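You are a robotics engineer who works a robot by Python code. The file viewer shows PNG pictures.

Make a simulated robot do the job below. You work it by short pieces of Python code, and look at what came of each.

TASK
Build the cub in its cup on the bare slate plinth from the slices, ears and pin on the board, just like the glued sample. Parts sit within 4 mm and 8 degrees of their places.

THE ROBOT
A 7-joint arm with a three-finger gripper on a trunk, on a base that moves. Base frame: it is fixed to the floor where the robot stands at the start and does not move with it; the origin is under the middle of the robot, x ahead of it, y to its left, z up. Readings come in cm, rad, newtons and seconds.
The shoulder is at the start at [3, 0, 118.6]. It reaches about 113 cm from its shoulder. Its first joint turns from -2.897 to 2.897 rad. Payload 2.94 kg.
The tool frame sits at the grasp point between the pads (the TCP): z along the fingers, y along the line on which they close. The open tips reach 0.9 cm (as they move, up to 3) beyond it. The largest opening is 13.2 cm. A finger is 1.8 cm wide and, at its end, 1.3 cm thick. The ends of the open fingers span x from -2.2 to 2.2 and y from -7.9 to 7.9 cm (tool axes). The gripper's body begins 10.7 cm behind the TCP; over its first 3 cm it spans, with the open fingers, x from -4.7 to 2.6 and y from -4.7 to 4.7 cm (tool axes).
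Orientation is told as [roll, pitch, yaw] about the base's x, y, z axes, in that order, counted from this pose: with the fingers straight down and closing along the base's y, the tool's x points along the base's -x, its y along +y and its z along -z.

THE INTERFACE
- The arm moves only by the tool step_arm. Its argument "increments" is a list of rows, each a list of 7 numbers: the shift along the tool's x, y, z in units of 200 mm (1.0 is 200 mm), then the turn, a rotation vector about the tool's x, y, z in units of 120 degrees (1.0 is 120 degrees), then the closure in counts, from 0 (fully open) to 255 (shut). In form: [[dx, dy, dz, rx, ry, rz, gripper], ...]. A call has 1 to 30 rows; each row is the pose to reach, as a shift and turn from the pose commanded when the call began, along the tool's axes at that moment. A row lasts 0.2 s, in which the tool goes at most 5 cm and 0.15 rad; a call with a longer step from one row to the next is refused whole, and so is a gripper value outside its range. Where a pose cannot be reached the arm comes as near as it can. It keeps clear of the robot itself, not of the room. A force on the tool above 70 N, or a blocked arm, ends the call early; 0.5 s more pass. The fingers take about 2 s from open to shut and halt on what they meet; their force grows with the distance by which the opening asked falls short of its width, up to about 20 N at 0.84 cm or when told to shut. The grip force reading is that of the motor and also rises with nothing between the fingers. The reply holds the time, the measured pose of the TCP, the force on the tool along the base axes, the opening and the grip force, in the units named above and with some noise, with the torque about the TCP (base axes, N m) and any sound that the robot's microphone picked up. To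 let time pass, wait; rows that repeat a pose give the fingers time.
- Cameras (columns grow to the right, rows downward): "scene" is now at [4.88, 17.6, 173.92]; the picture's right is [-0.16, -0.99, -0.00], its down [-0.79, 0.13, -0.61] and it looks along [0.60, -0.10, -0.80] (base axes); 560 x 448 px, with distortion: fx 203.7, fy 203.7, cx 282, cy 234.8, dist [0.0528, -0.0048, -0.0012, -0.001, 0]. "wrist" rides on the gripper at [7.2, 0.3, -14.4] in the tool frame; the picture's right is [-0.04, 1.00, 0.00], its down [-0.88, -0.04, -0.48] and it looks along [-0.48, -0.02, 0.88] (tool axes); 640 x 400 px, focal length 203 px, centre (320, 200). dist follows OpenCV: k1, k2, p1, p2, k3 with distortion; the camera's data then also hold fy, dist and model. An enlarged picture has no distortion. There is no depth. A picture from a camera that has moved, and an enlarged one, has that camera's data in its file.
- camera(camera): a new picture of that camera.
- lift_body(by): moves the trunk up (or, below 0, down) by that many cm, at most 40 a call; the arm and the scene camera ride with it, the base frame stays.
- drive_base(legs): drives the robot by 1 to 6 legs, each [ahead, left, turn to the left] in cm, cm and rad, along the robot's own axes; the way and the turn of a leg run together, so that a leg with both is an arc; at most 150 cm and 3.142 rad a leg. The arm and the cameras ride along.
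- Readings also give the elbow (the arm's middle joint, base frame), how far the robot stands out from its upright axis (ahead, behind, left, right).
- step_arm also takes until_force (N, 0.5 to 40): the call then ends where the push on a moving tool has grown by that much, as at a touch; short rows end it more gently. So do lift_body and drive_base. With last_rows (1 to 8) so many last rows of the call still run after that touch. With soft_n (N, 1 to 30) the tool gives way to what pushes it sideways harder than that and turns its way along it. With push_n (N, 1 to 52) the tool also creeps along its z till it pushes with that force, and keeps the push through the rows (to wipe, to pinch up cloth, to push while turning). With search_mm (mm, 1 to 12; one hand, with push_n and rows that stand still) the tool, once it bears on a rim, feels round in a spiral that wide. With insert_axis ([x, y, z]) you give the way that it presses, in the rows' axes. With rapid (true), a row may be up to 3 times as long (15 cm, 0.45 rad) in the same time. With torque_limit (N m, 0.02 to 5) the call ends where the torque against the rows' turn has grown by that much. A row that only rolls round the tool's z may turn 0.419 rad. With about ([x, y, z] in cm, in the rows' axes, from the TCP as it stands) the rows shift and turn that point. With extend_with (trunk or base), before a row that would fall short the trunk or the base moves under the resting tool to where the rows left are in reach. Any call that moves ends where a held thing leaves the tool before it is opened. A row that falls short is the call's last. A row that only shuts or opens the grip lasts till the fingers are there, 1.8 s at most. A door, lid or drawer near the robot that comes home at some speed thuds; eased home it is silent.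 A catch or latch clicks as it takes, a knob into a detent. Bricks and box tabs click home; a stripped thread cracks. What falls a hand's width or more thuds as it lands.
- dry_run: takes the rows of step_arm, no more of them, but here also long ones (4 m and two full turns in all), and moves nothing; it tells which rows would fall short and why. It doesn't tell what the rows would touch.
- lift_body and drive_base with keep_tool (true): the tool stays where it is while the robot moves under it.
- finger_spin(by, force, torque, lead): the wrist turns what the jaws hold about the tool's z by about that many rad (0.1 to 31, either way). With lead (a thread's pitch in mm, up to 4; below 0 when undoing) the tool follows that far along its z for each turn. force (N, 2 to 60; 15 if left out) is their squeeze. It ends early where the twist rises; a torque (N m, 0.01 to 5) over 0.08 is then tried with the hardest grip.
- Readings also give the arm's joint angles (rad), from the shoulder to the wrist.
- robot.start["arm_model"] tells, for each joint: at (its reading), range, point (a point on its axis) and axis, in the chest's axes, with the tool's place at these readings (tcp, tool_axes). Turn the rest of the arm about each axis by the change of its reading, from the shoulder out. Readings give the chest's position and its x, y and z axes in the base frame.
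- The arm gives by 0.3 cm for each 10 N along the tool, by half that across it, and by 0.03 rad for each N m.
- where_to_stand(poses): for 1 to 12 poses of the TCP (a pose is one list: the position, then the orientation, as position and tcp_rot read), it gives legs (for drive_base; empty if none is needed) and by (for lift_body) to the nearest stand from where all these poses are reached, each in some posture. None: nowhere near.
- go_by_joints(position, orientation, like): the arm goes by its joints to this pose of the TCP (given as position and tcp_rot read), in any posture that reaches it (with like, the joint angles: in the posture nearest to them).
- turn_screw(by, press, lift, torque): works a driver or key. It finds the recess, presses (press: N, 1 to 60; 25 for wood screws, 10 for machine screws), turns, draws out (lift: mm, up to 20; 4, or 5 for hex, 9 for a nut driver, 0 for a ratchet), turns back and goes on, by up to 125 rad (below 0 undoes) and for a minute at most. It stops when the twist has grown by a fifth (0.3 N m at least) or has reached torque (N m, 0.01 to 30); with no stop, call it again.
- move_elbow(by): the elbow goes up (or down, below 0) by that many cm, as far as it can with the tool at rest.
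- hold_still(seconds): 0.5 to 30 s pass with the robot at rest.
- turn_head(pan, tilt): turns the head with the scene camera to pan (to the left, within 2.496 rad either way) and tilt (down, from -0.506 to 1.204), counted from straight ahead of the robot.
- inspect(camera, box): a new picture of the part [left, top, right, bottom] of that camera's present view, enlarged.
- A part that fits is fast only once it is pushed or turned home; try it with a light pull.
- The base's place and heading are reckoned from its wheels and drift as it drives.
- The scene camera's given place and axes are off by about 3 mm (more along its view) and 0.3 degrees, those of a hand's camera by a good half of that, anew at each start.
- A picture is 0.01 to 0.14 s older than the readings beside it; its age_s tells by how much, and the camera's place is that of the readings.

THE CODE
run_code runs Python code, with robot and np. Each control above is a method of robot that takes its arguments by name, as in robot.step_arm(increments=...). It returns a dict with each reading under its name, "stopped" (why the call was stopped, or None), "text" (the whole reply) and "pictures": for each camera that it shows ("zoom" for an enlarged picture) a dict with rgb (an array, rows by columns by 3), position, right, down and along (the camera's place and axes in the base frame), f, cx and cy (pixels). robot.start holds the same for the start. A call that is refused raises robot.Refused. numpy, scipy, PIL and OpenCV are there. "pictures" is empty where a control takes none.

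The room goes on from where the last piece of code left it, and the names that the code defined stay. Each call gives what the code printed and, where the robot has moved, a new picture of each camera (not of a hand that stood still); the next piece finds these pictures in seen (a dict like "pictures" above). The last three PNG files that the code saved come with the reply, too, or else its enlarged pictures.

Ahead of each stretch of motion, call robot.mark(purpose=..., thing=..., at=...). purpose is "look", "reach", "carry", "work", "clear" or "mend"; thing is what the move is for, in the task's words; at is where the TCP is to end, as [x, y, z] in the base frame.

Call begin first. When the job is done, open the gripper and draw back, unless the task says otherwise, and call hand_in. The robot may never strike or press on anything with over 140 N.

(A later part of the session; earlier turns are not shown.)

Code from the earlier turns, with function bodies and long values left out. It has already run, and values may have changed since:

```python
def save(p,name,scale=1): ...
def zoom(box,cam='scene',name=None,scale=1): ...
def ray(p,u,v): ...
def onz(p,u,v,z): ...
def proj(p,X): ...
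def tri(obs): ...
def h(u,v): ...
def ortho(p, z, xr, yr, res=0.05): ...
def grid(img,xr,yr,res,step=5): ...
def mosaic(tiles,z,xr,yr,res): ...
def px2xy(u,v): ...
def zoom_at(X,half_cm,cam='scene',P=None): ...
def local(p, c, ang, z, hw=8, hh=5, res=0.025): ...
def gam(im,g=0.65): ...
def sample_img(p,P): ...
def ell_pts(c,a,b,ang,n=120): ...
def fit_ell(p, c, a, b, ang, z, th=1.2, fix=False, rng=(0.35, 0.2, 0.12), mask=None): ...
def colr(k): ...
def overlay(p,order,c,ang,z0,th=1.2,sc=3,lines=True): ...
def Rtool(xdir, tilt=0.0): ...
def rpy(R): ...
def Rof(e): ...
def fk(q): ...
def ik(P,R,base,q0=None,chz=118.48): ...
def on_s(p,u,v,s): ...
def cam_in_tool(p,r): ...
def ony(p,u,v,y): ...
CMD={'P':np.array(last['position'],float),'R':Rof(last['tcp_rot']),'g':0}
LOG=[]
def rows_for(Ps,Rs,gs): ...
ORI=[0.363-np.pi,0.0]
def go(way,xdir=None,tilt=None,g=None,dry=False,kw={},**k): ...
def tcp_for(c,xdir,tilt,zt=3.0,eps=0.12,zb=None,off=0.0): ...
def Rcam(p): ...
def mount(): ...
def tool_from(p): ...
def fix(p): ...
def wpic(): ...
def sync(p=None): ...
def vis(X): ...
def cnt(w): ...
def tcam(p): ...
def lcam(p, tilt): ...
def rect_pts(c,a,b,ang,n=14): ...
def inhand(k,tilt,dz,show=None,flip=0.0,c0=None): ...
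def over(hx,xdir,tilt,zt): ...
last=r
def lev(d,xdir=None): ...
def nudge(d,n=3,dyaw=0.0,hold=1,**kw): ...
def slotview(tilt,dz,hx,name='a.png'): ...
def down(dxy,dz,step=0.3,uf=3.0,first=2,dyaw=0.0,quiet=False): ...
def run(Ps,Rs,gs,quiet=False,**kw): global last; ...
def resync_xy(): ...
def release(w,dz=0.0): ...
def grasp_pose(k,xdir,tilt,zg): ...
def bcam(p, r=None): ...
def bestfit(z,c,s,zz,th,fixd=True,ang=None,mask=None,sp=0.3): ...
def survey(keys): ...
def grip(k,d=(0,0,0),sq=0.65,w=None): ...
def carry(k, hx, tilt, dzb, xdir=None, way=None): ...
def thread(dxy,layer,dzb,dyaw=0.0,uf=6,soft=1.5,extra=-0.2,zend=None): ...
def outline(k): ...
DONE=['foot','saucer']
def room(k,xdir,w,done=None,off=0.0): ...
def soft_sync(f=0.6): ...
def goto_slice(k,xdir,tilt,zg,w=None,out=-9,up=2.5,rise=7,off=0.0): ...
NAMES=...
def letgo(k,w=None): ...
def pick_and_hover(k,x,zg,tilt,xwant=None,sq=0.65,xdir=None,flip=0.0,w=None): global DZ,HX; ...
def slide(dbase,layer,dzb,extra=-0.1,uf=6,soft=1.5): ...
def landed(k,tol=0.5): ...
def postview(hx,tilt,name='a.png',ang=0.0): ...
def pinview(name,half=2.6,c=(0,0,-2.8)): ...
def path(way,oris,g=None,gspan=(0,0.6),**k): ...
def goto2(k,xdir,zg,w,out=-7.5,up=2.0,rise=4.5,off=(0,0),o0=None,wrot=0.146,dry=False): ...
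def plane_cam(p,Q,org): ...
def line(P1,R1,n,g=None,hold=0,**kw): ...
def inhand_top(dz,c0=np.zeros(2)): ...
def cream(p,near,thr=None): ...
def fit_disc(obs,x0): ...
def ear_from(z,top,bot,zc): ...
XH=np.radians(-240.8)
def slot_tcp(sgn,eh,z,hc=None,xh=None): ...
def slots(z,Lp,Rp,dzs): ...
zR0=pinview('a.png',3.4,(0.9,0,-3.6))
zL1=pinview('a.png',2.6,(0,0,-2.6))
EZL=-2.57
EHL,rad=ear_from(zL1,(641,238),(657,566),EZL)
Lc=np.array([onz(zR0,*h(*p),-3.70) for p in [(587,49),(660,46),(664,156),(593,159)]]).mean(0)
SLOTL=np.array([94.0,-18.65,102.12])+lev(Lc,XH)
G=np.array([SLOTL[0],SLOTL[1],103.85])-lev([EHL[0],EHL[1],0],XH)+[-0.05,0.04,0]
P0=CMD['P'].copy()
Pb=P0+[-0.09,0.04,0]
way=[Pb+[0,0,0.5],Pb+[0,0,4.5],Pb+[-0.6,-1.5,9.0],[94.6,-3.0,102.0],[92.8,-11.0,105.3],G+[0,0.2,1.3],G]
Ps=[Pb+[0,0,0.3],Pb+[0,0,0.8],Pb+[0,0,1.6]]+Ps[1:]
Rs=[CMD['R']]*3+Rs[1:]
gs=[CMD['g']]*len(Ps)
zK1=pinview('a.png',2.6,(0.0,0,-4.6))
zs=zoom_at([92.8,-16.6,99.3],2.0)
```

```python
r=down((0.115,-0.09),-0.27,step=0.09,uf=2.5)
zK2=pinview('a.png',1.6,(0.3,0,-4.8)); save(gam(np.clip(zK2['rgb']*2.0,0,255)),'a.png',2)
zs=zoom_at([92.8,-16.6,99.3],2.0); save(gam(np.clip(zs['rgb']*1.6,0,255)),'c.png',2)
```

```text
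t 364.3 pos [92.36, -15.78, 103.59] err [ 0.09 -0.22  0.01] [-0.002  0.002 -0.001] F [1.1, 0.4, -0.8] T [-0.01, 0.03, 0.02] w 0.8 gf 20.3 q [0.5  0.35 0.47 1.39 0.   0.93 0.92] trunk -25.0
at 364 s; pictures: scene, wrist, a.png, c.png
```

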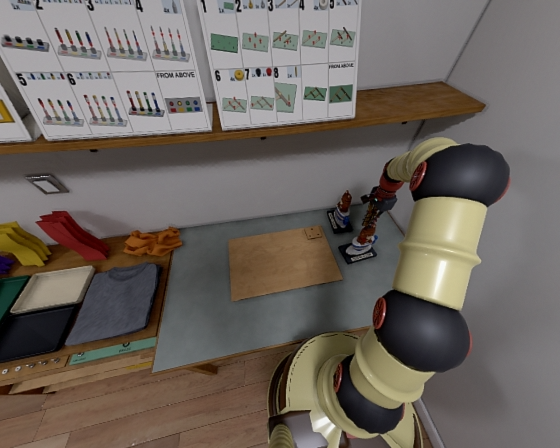

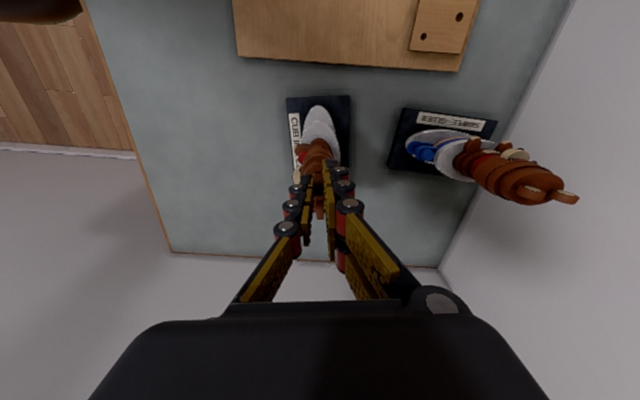

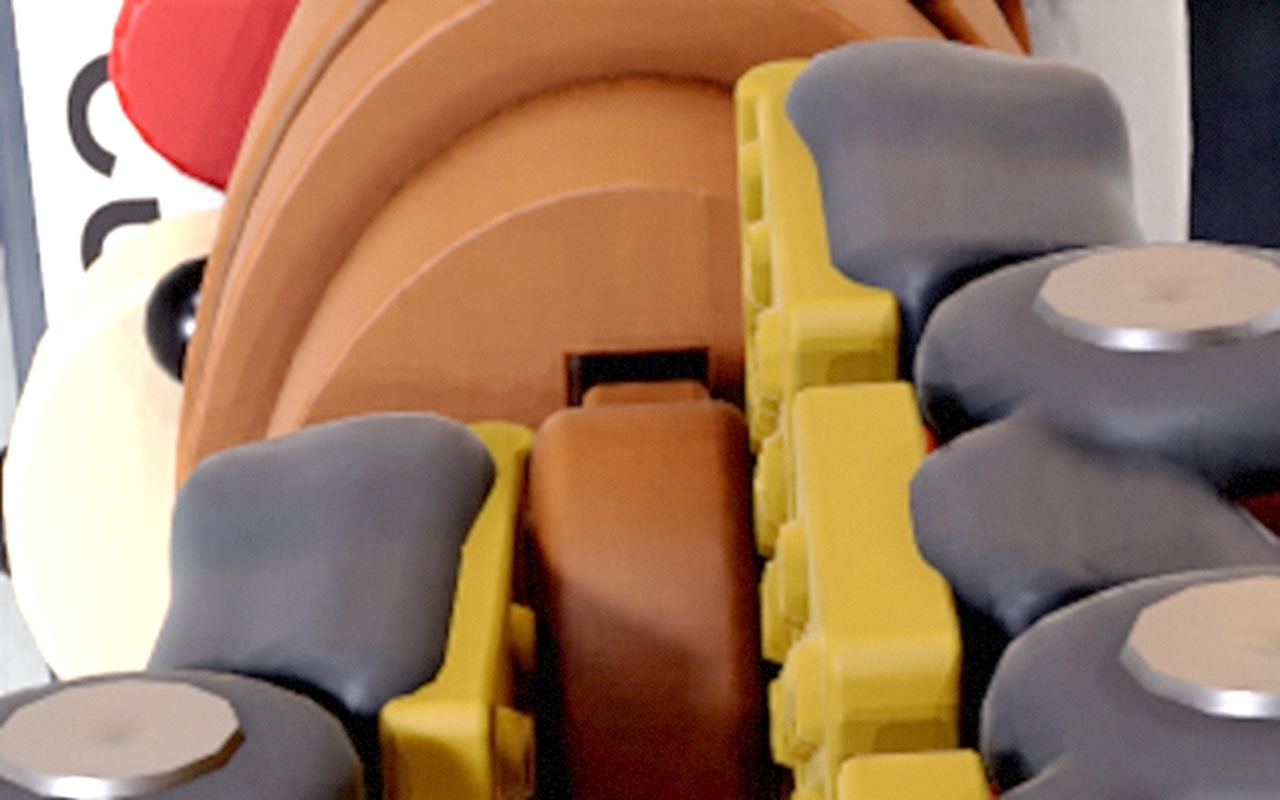

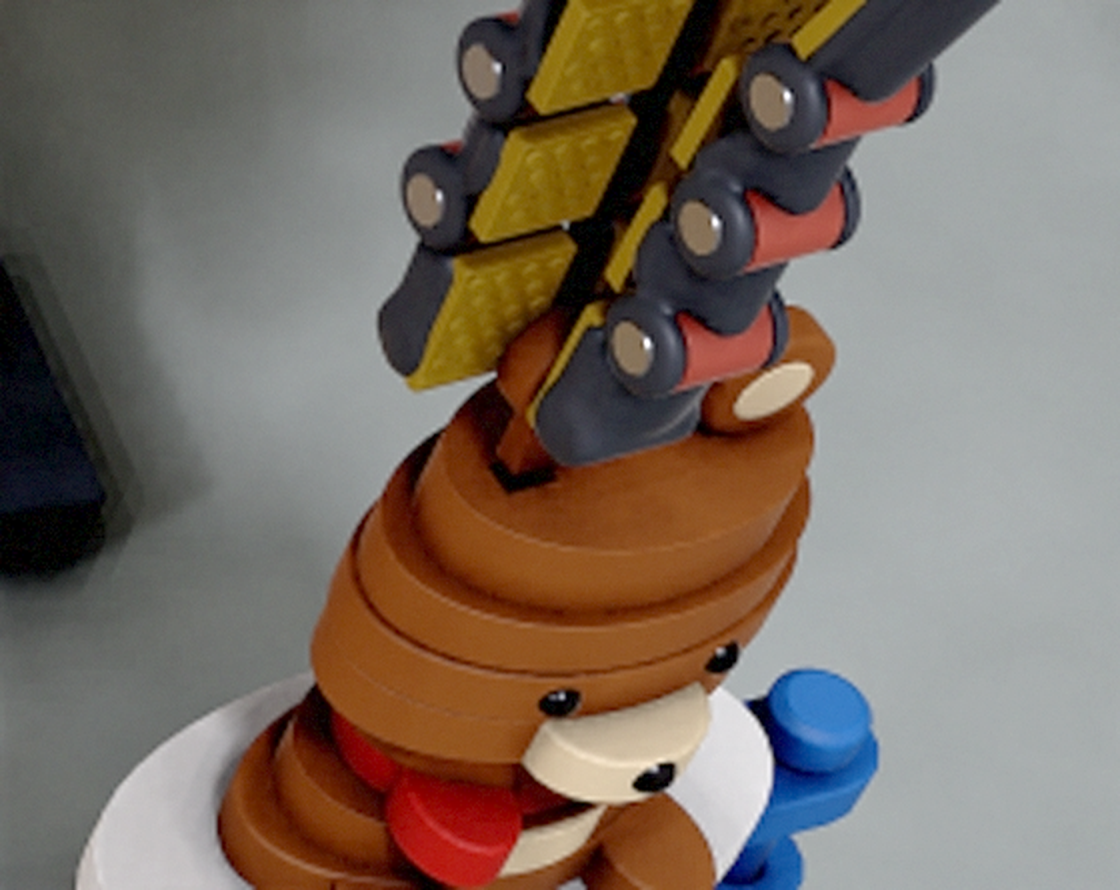

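```python
for dz in (-5.05,-5.15,-5.25):
    a=onz(zK2,*h(565,353),dz); b=onz(zK2,*h(708,347),dz); print(dz,((a+b)/2+[-0.4375,0,0]).round(3),np.linalg.norm(a-b).round(3),np.degrees(np.arctan2(b[0]-a[0],a[1]-b[1])).round(1))
for dz in (-4.7,-4.8): print('peg',dz,onz(zK2,*h(646,382),dz).round(3))
```

```text
-5.05 [-0.01   0.009 -5.05 ] 0.576 0.1
-5.15 [-0.046  0.012 -5.15 ] 0.579 0.1
-5.25 [-0.083  0.014 -5.25 ] 0.582 0.1
peg -4.7 [ 0.421 -0.031 -4.7  ]
peg -4.8 [ 0.384 -0.029 -4.8  ]
at 364 s; pictures: none, as the robot has not moved
```

```python
r=down((-0.06,0.05),-1.65,step=0.15,uf=2.5,first=1)
zK3=pinview('a.png',2.6,(0.0,0,-3.2)); save(gam(np.clip(zK3['rgb']*1.7,0,255)),'a.png',2)
zs=zoom_at([92.8,-16.6,99.3],2.0); save(gam(np.clip(zs['rgb']*1.6,0,255)),'c.png',2)
```

```text
STOPPED: stopped in row 11: the force on the tool changed by as much as was asked; the commanded pose now lies on the row's line, as far along as the tool got
t 367.2 pos [92.3, -15.65, 102.17] err [ 0.04 -0.01  0.  ] [-0.003  0.004 -0.001] F [-1.0, -0.2, 0.3] T [-0.02, 0.06, 0.0] w 0.8 gf 20.5 q [ 0.5   0.36  0.48  1.39 -0.    0.91  0.92] trunk -25.0
at 367 s; pictures: scene, wrist, a.png, c.png
```

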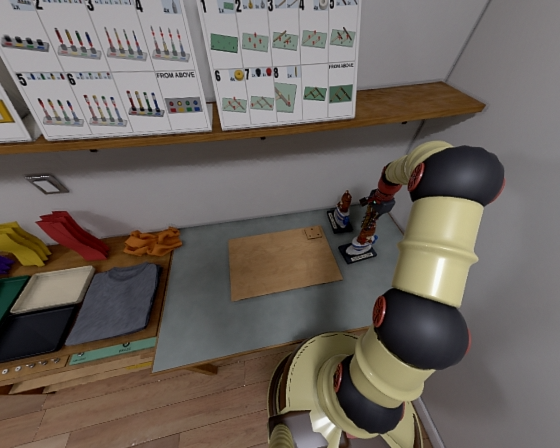

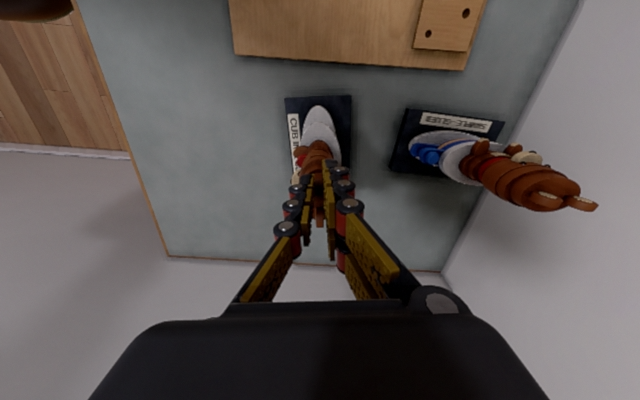

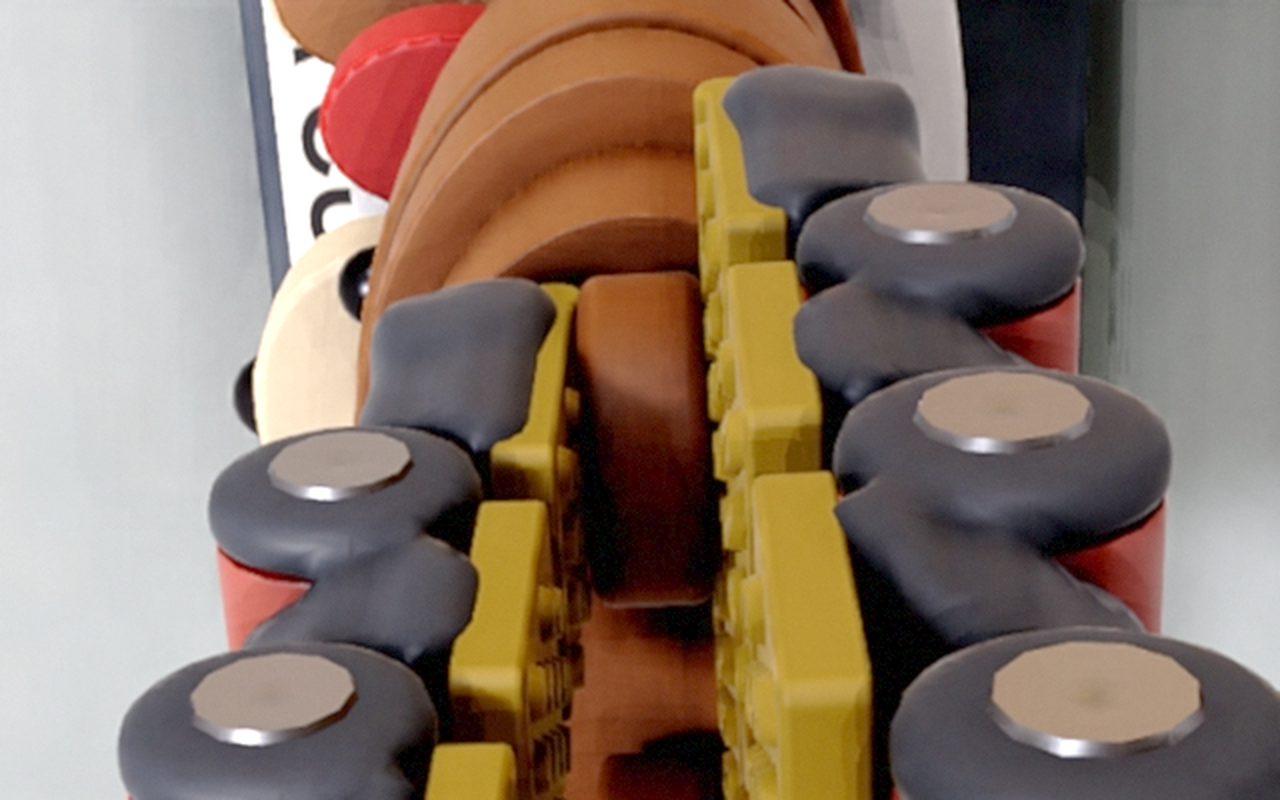

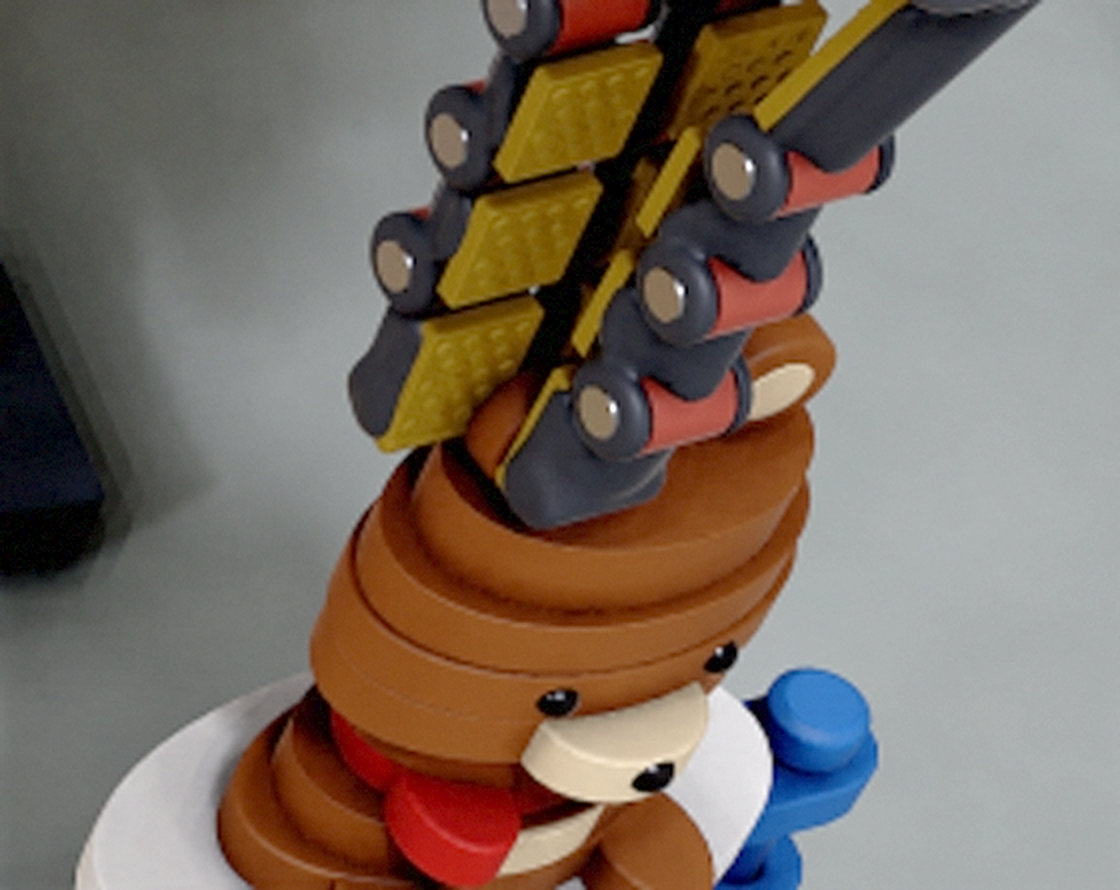

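```python
r=letgo('earL',2.8)
print(last['elbow'],last['stands out'])
for c_,r_ in LOG[-9:]: print(r_['position'],r_['elbow'])
zK4=pinview('a.png',3.6,(-1.0,0,-3.0)); save(gam(np.clip(zK4['rgb']*1.5,0,255)),'a.png',2)
zs=zoom_at([92.8,-16.6,99.3],2.0); save(gam(np.clip(zs['rgb']*1.6,0,255)),'c.png',2)
P=robot.camera(camera='scene')['pictures']['scene']
for uv in [(458,311),(385,204),(153,372)]: 
    q=onz(P,*uv,77.0); print(q.round(1), 's',round(q[0]*np.cos(.361)+q[1]*np.sin(.361),1),'t',round(-q[0]*np.sin(.361)+q[1]*np.cos(.361),1))
e=last['elbow']; print('elbow t',-e[0]*np.sin(.361)+e[1]*np.cos(.361))
```

```text
t 368.1 pos [92.34, -15.63, 102.19] err [0.08 0.01 0.02] [-0.003  0.004 -0.001] F [0.0, 0.5, 0.0] T [0.0, 0.01, 0.01] w 2.83 gf 0.0 q [ 0.5   0.37  0.48  1.39 -0.    0.91  0.92] trunk -25.0
   ['mean force: [-0.57, 0.23, 0.34]']
[57.08, -10.97, 151.37] [64.9, 27.6, 27.1, 36.5]
[93.91, -18.71, 103.57] [57.51, -12.04, 151.07]
[94.01, -18.67, 102.11] [58.01, -12.36, 150.35]
[94.0, -18.64, 102.12] [58.01, -12.36, 150.35]
[97.51, 9.11, 83.36] [66.62, 1.72, 138.12]
[97.62, 9.08, 83.18] [66.82, 1.75, 137.84]
[92.24, -15.96, 103.73] [56.03, -10.75, 151.93]
[92.36, -15.78, 103.59] [56.29, -10.82, 152.04]
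[92.3, -15.65, 102.17] [57.08, -10.97, 151.37]
[92.34, -15.63, 102.19] [57.08, -10.97, 151.37]
[ 71.2 -61.5  77. ] s 44.9 t -82.6
[136.5 -36.7  77. ] s 114.7 t -82.6
[22.5 60.4 77. ] s 42.4 t 48.6
elbow t -30.424142737886736
at 368 s; pictures: scene, wrist, a.png, c.png
```

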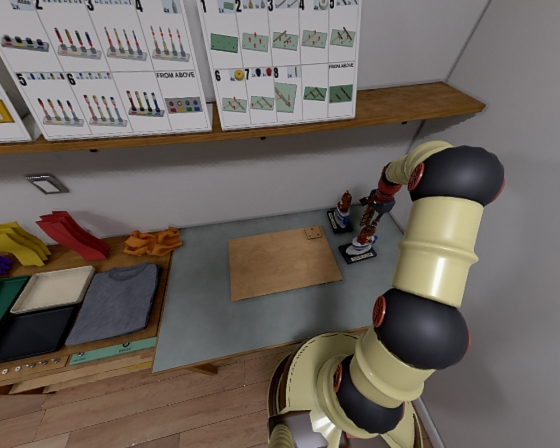

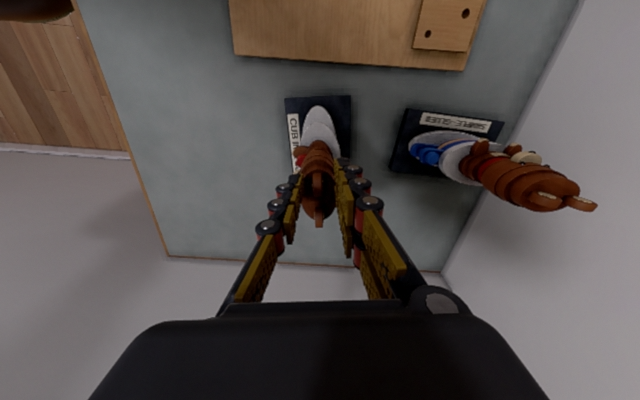

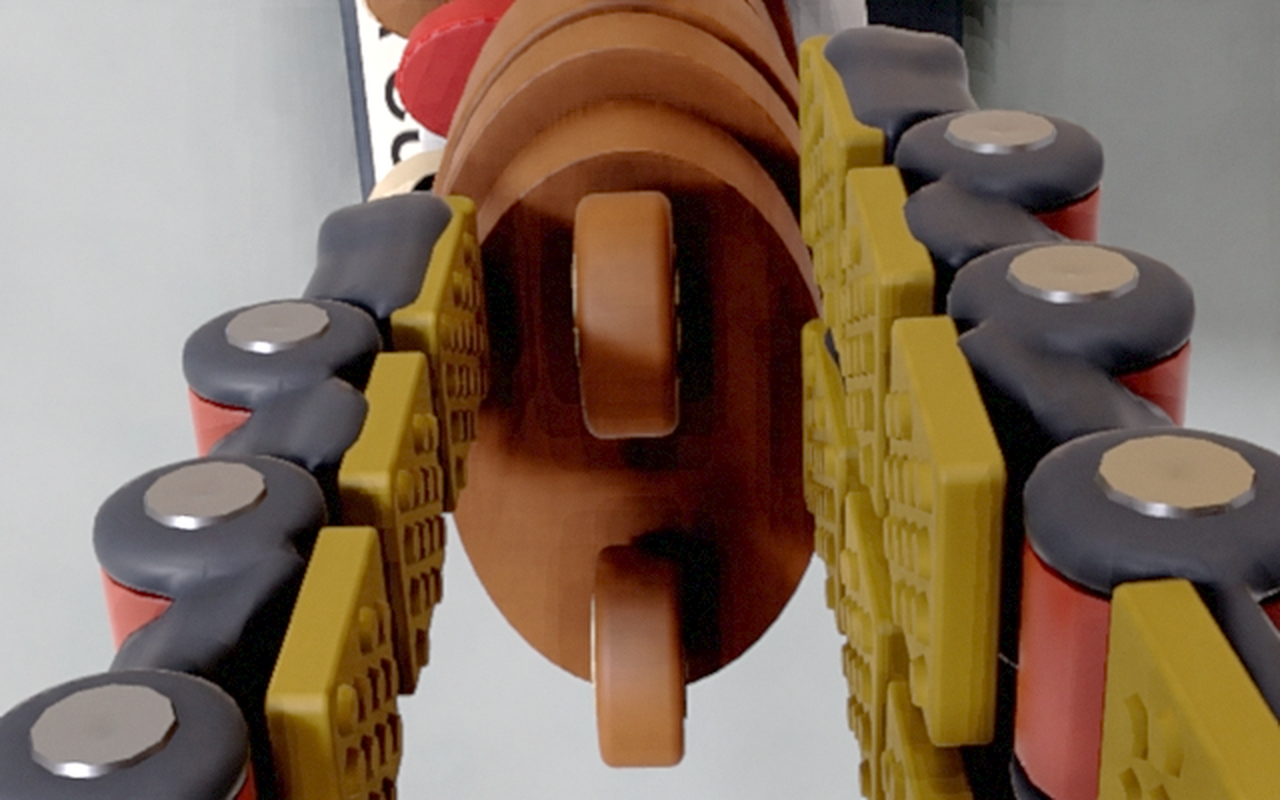

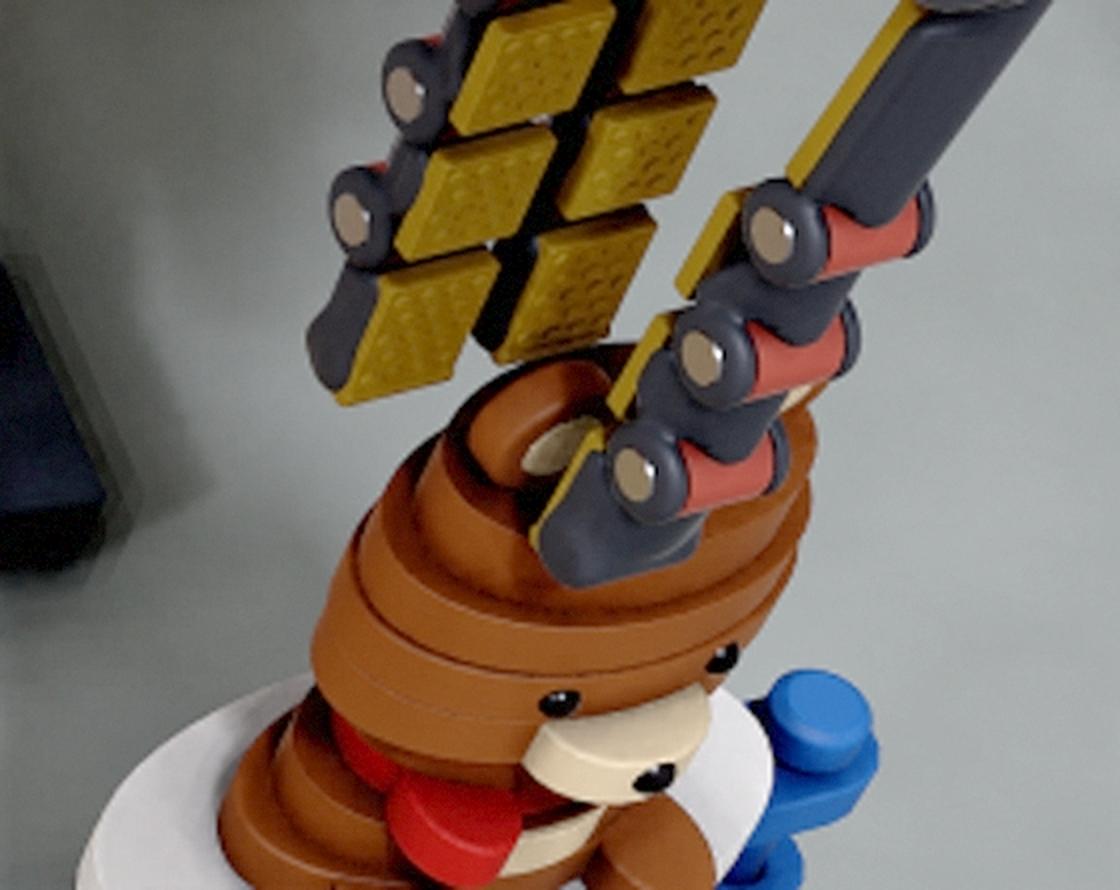

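```python
P0=CMD['P'].copy(); G=np.array([82.0,-26.0,106.0])
robot.mark(purpose='clear',thing='cub in its cup',at=G.tolist())
r=go([P0+[0,0,3.6],[88.5,-19.0,106.2],G],XH,0.0,g=0.0,gspan=(0.55,0.9),smooth=0.7,v=2.6)
P=robot.camera(camera='scene')['pictures']['scene']
zc=zoom_at([93.1,-17.2,89.5],13,'scene',P); save(gam(zc['rgb']),'a.png',2)
zs=zoom_at([113.3,-6.7,89.5],13,'scene',P); save(gam(zs['rgb']),'b.png',2)
W=wpic(); zw=zoom_at([93.1,-17.2,90.5],11,'wrist',W); save(gam(zw['rgb']),'c.png',2)
```

```text
t 370.4 pos [82.06, -25.98, 105.91] err [ 0.06  0.02 -0.09] [ 0.005  0.002 -0.001] F [-0.4, -0.1, -0.4] T [-0.01, 0.02, 0.03] w 12.6 gf 0.0 q [0.72 0.15 0.51 1.58 0.   0.89 0.7 ] trunk -25.0
at 370 s; pictures: scene, wrist, a.png, b.png, c.png
```

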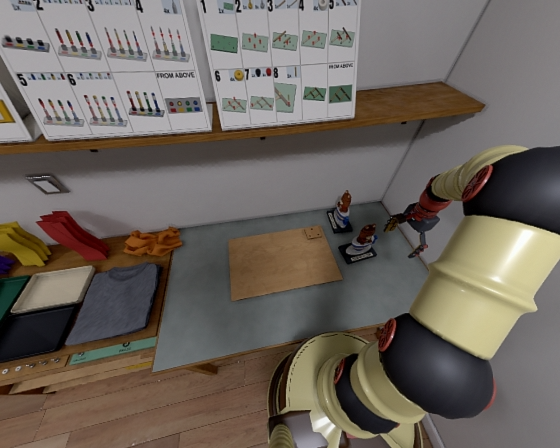

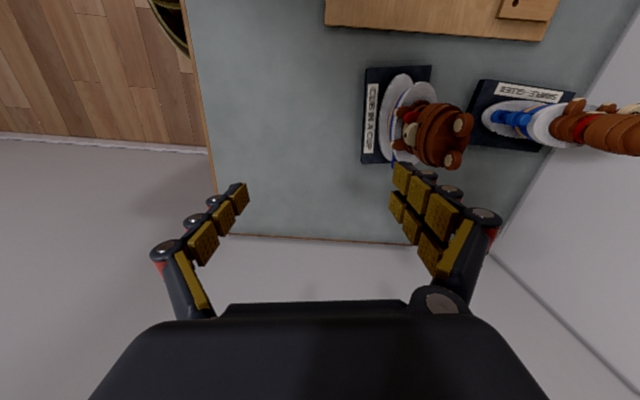

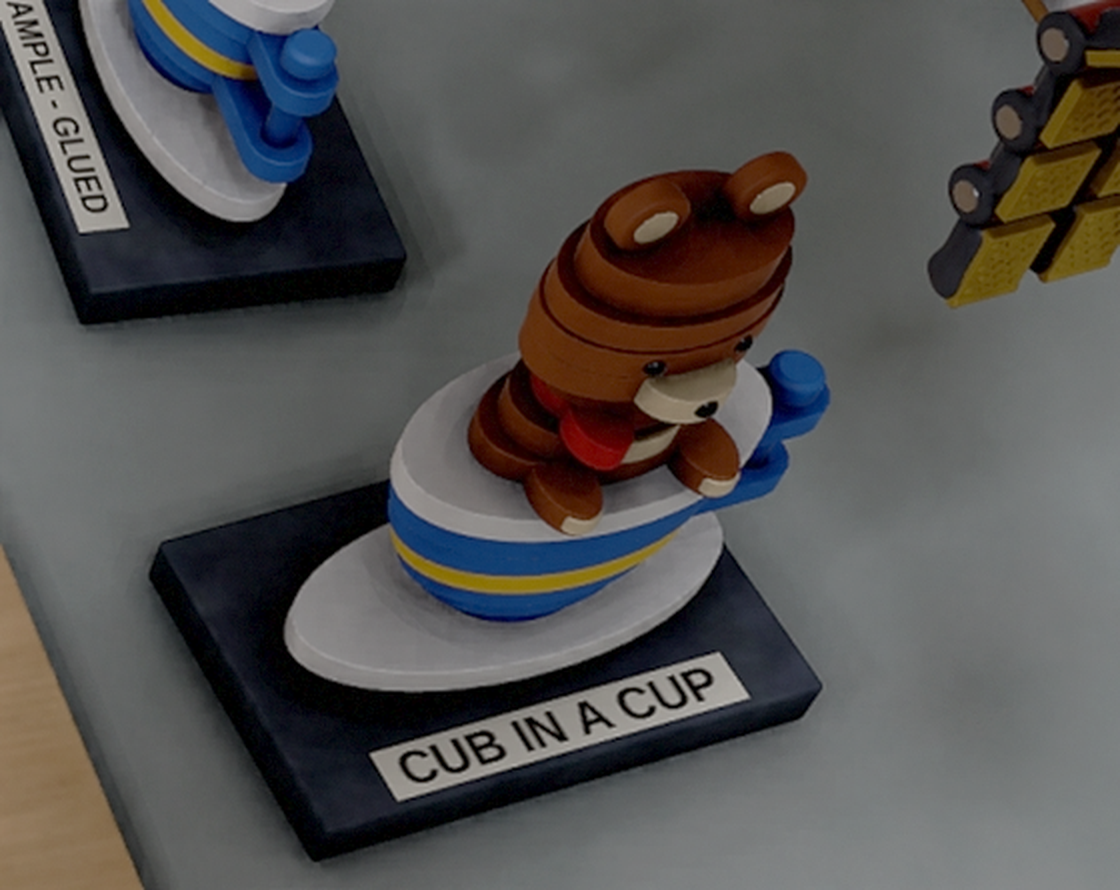

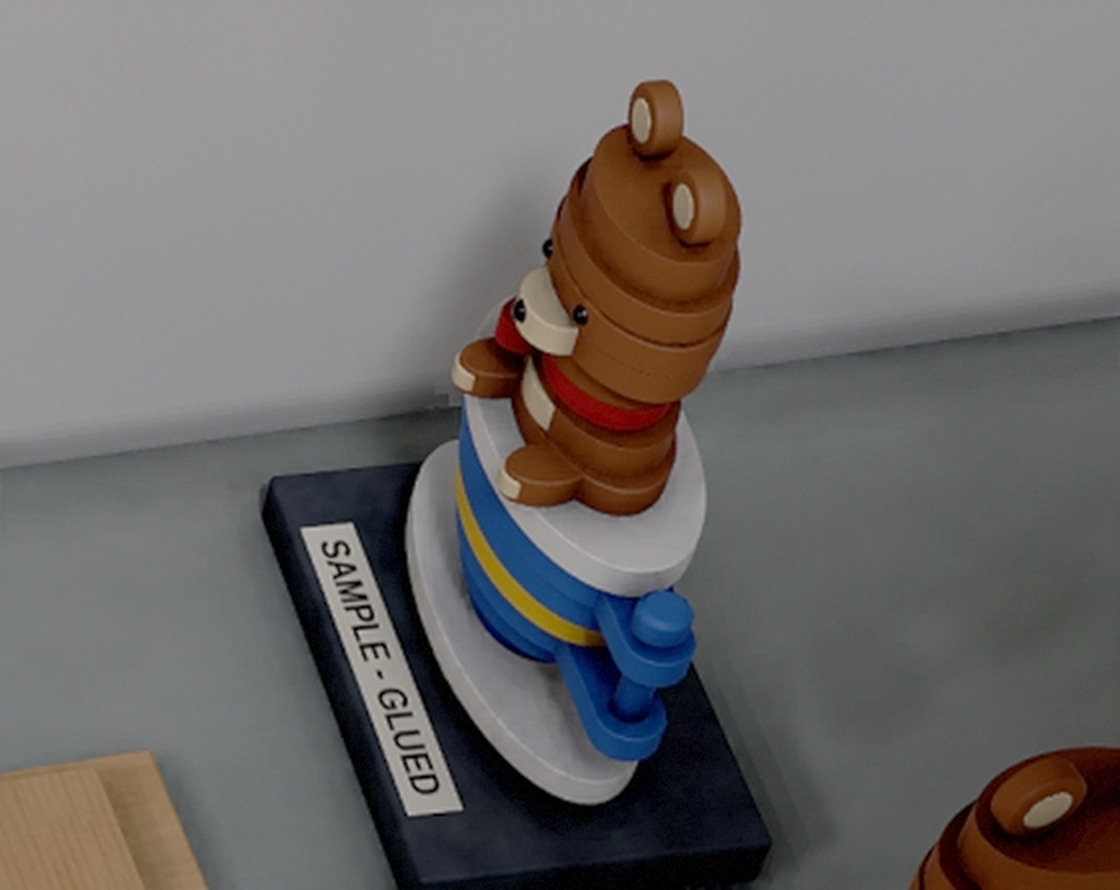

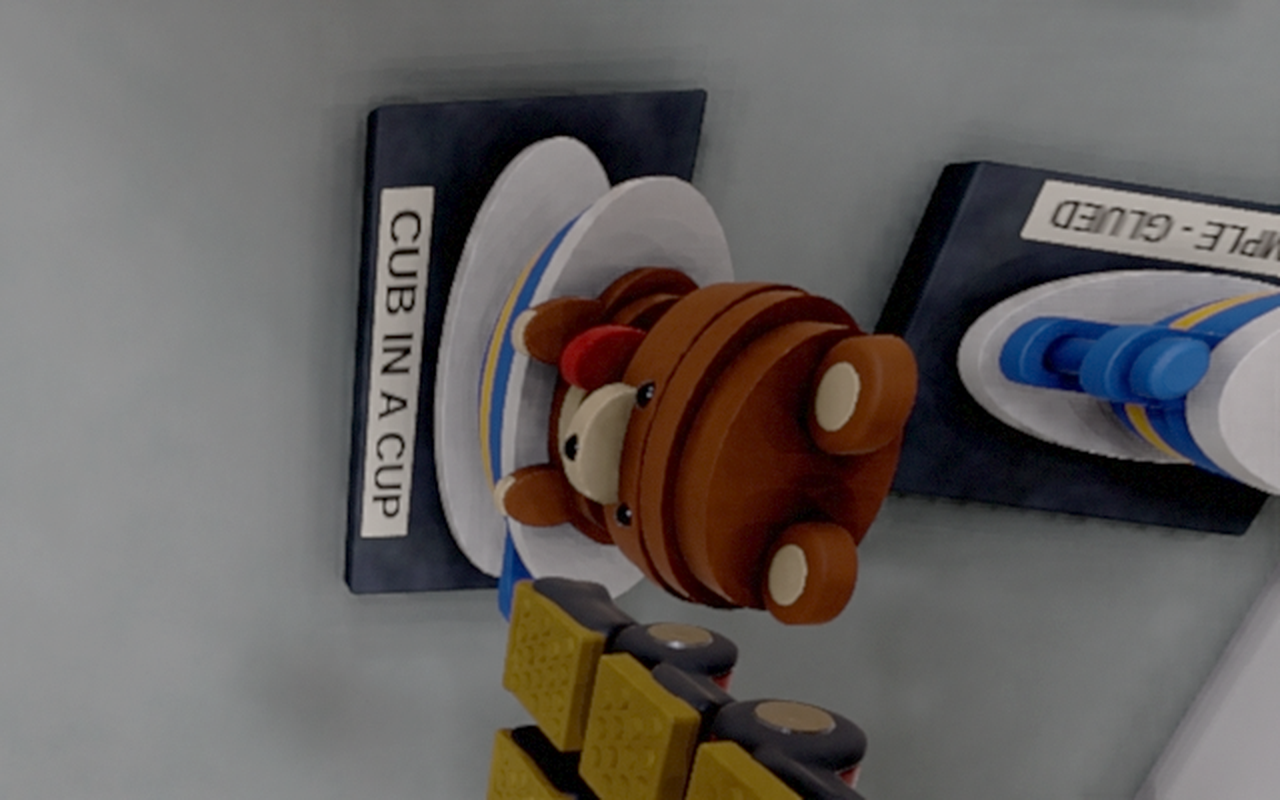

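```python
zA=zoom_at([113.3,-6.7,87.5],16,'scene',P); save(gam(zA['rgb']),'a.png',2)
zB=zoom_at([93.1,-17.2,87.5],16,'scene',P); save(gam(zB['rgb']),'b.png',2)
zD=zoom_at([85,12,77.5],22,'scene',P); save(gam(zD['rgb']),'c.png',2)
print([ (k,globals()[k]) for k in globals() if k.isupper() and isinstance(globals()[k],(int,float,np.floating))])
print(DONE)
```

```text
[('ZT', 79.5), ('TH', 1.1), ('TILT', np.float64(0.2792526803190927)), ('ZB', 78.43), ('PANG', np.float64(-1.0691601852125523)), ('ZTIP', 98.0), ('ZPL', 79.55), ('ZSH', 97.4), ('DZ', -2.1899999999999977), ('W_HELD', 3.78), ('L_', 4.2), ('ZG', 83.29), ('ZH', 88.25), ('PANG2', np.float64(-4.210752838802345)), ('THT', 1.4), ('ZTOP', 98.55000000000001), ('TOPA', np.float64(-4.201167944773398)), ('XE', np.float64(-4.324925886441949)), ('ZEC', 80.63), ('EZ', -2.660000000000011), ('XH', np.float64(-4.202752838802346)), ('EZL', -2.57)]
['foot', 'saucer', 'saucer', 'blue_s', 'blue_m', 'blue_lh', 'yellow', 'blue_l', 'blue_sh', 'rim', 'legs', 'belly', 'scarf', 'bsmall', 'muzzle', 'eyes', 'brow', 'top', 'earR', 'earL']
at 370 s; pictures: a.png, b.png, c.png
```

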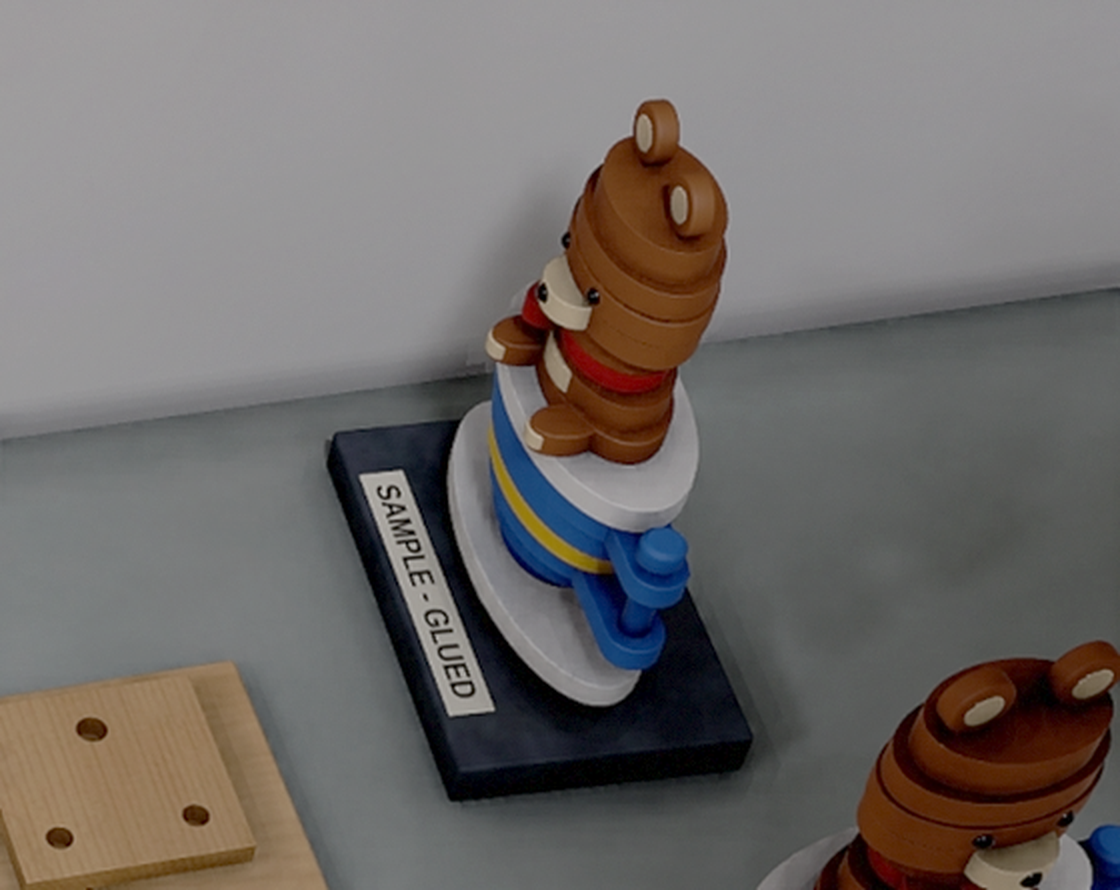

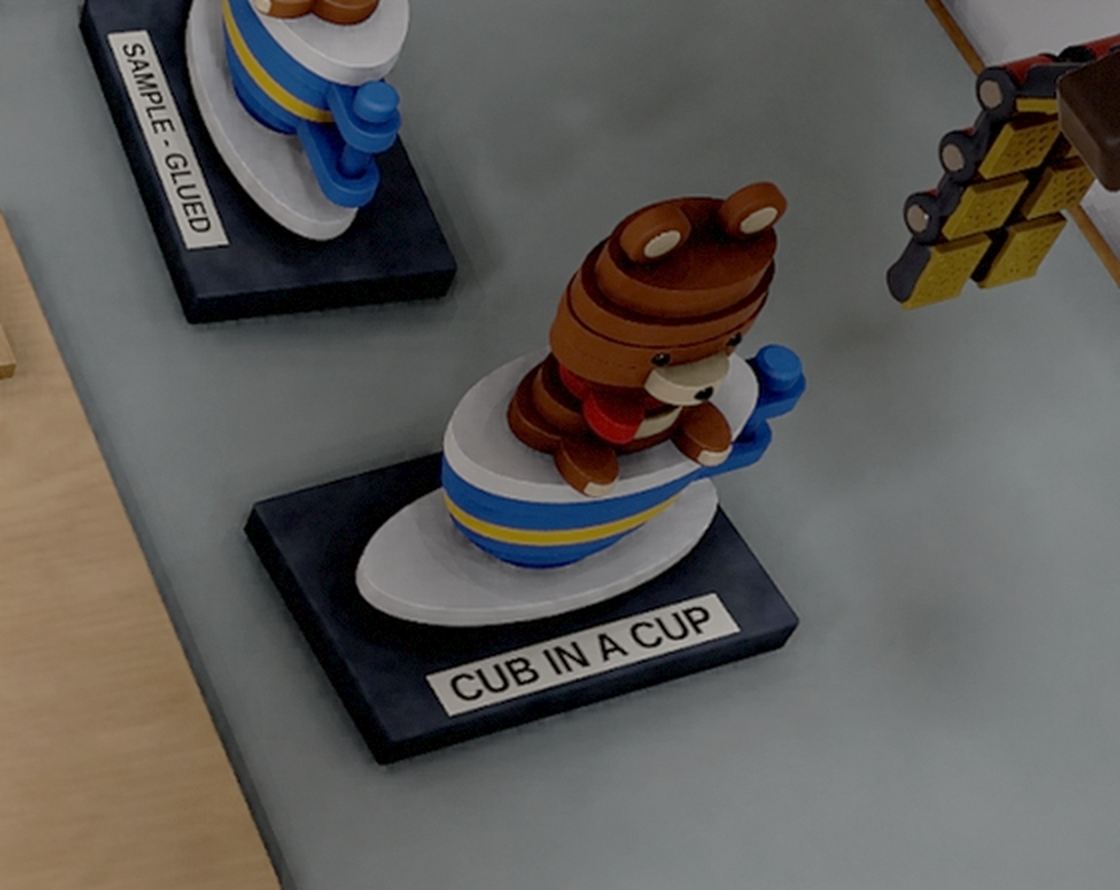

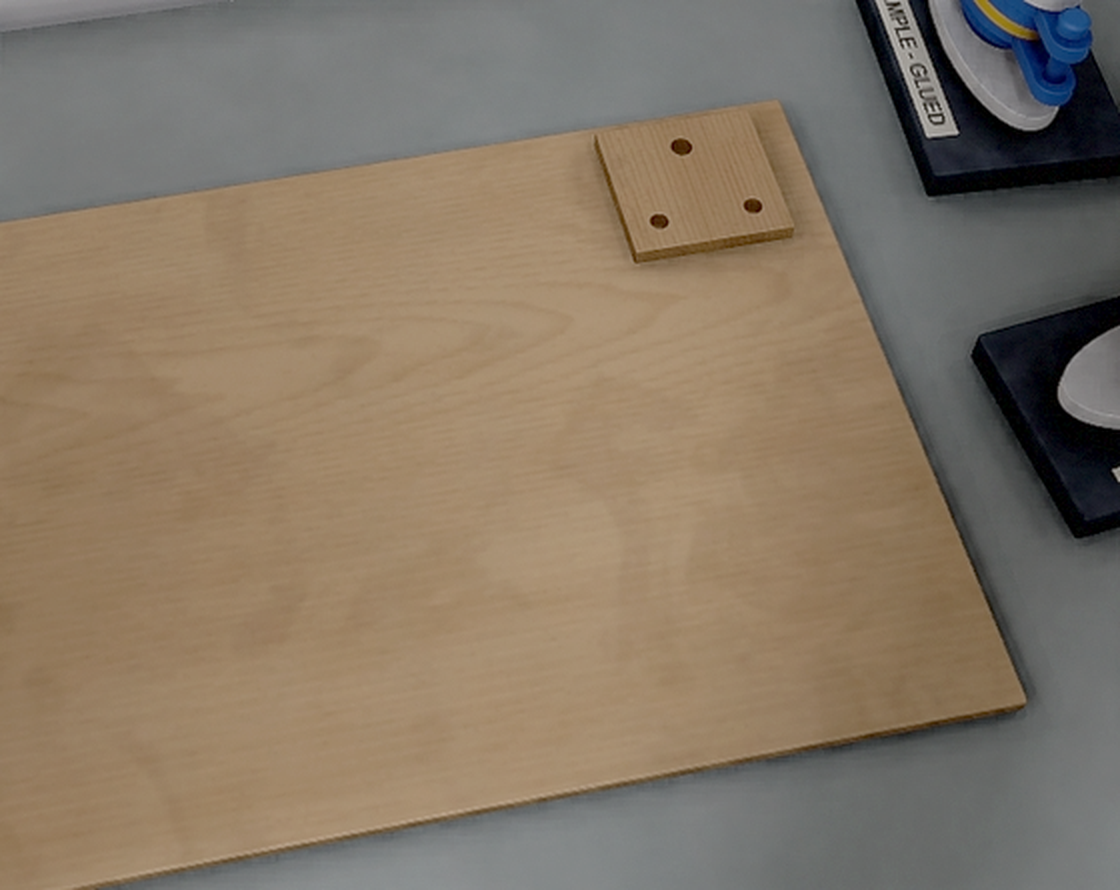

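```python
def frame(z,lf,rf,zp=79.55):
    a=onz(z,*h(*lf),zp); b=onz(z,*h(*rf),zp); u=(b-a)/np.linalg.norm(b-a); v=np.cross([0,0,1],u)
    print('front edge',np.linalg.norm(b-a).round(2),'dir',np.degrees(np.arctan2(u[1],u[0])).round(1)); return (a+b)/2,np.stack([u,v,[0,0,1]],1)
oS,RS=frame(zA,(334,433),(454,770)); oB,RB=frame(zB,(389,741),(799,621))
F={'label BL':((359,474),(449,716)),'label TR':((495,711),(715,593)),'left ear':((643,133),(662,243)),'right ear':((679,205),(759,221)),'left eye':((567,240),(660,359)),'right eye':((593,297),(735,340)),'nose':((543,292),(704,394)),'pin top':((662,545),(778,360)),'left paw':((494,343),(596,489)),'right paw':((533,437),(712,457))}
for k,(a,b) in F.items():
    o1,d1=ray(zA,*h(*a)); o2,d2=ray(zB,*h(*b)); o1=RS.T@(o1-oS); d1=RS.T@d1; o2=RB.T@(o2-oB); d2=RB.T@d2
    t=np.linalg.lstsq(np.stack([d1,-d2],1),o2-o1,rcond=None)[0]; p1=o1+t[0]*d1; p2=o2+t[1]*d2
    print(k,((p1+p2)/2).round(2),'miss',np.linalg.norm(p1-p2).round(2))
```

```text
front edge 16.99 dir -161.2
front edge 17.22 dir -61.0
label BL [-6.07  0.28  0.15] miss 0.11
label TR [6.18 2.06 0.19] miss 0.21
left ear [-1.82  5.1  20.46] miss 0.12
right ear [ 1.76  5.08 20.43] miss 0.3
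left eye [-1.4   3.35 16.26] miss 0.14
right eye [ 1.44  3.34 16.26] miss 0.22
nose [-0.02  2.27 15.23] miss 0.26
pin top [7.19 5.59 9.89] miss 0.08
left paw [-2.4   2.31 10.51] miss 0.17
right paw [ 2.22  2.35 10.45] miss 0.21
at 370 s; pictures: none, as the robot has not moved
```

```python
pS=oS+RS@np.array([7.2,5.3,8.0]); pB=oB+RB@np.array([7.2,5.3,8.0])
zPS=zoom_at(pS,5,'scene',P); save(gam(zPS['rgb']),'a.png',2)
zPB=zoom_at(pB,5,'scene',P); save(gam(zPB['rgb']),'b.png',2)
zWS=zoom_at(oS+RS@np.array([4.5,5,3.0]),9,'wrist',W); save(gam(zWS['rgb']),'c.png',2)
for z_,o_,R_,uv in ((zA,oS,RS,(662,545)),(zB,oB,RB,(778,360))):
    for zz in (9.4,9.6,9.8,10.0): print(zz,(R_.T@(onz(z_,*h(*uv),79.55+zz)-o_)).round(2))
```

```text
9.4 [6.76 5.9  9.4 ]
9.6 [6.93 5.79 9.6 ]
9.8 [7.09 5.69 9.8 ]
10.0 [ 7.26  5.58 10.  ]
9.4 [7.55 5.81 9.4 ]
9.6 [7.4 5.7 9.6]
9.8 [7.25 5.59 9.8 ]
10.0 [ 7.09  5.48 10.  ]
at 370 s; pictures: a.png, b.png, c.png
```

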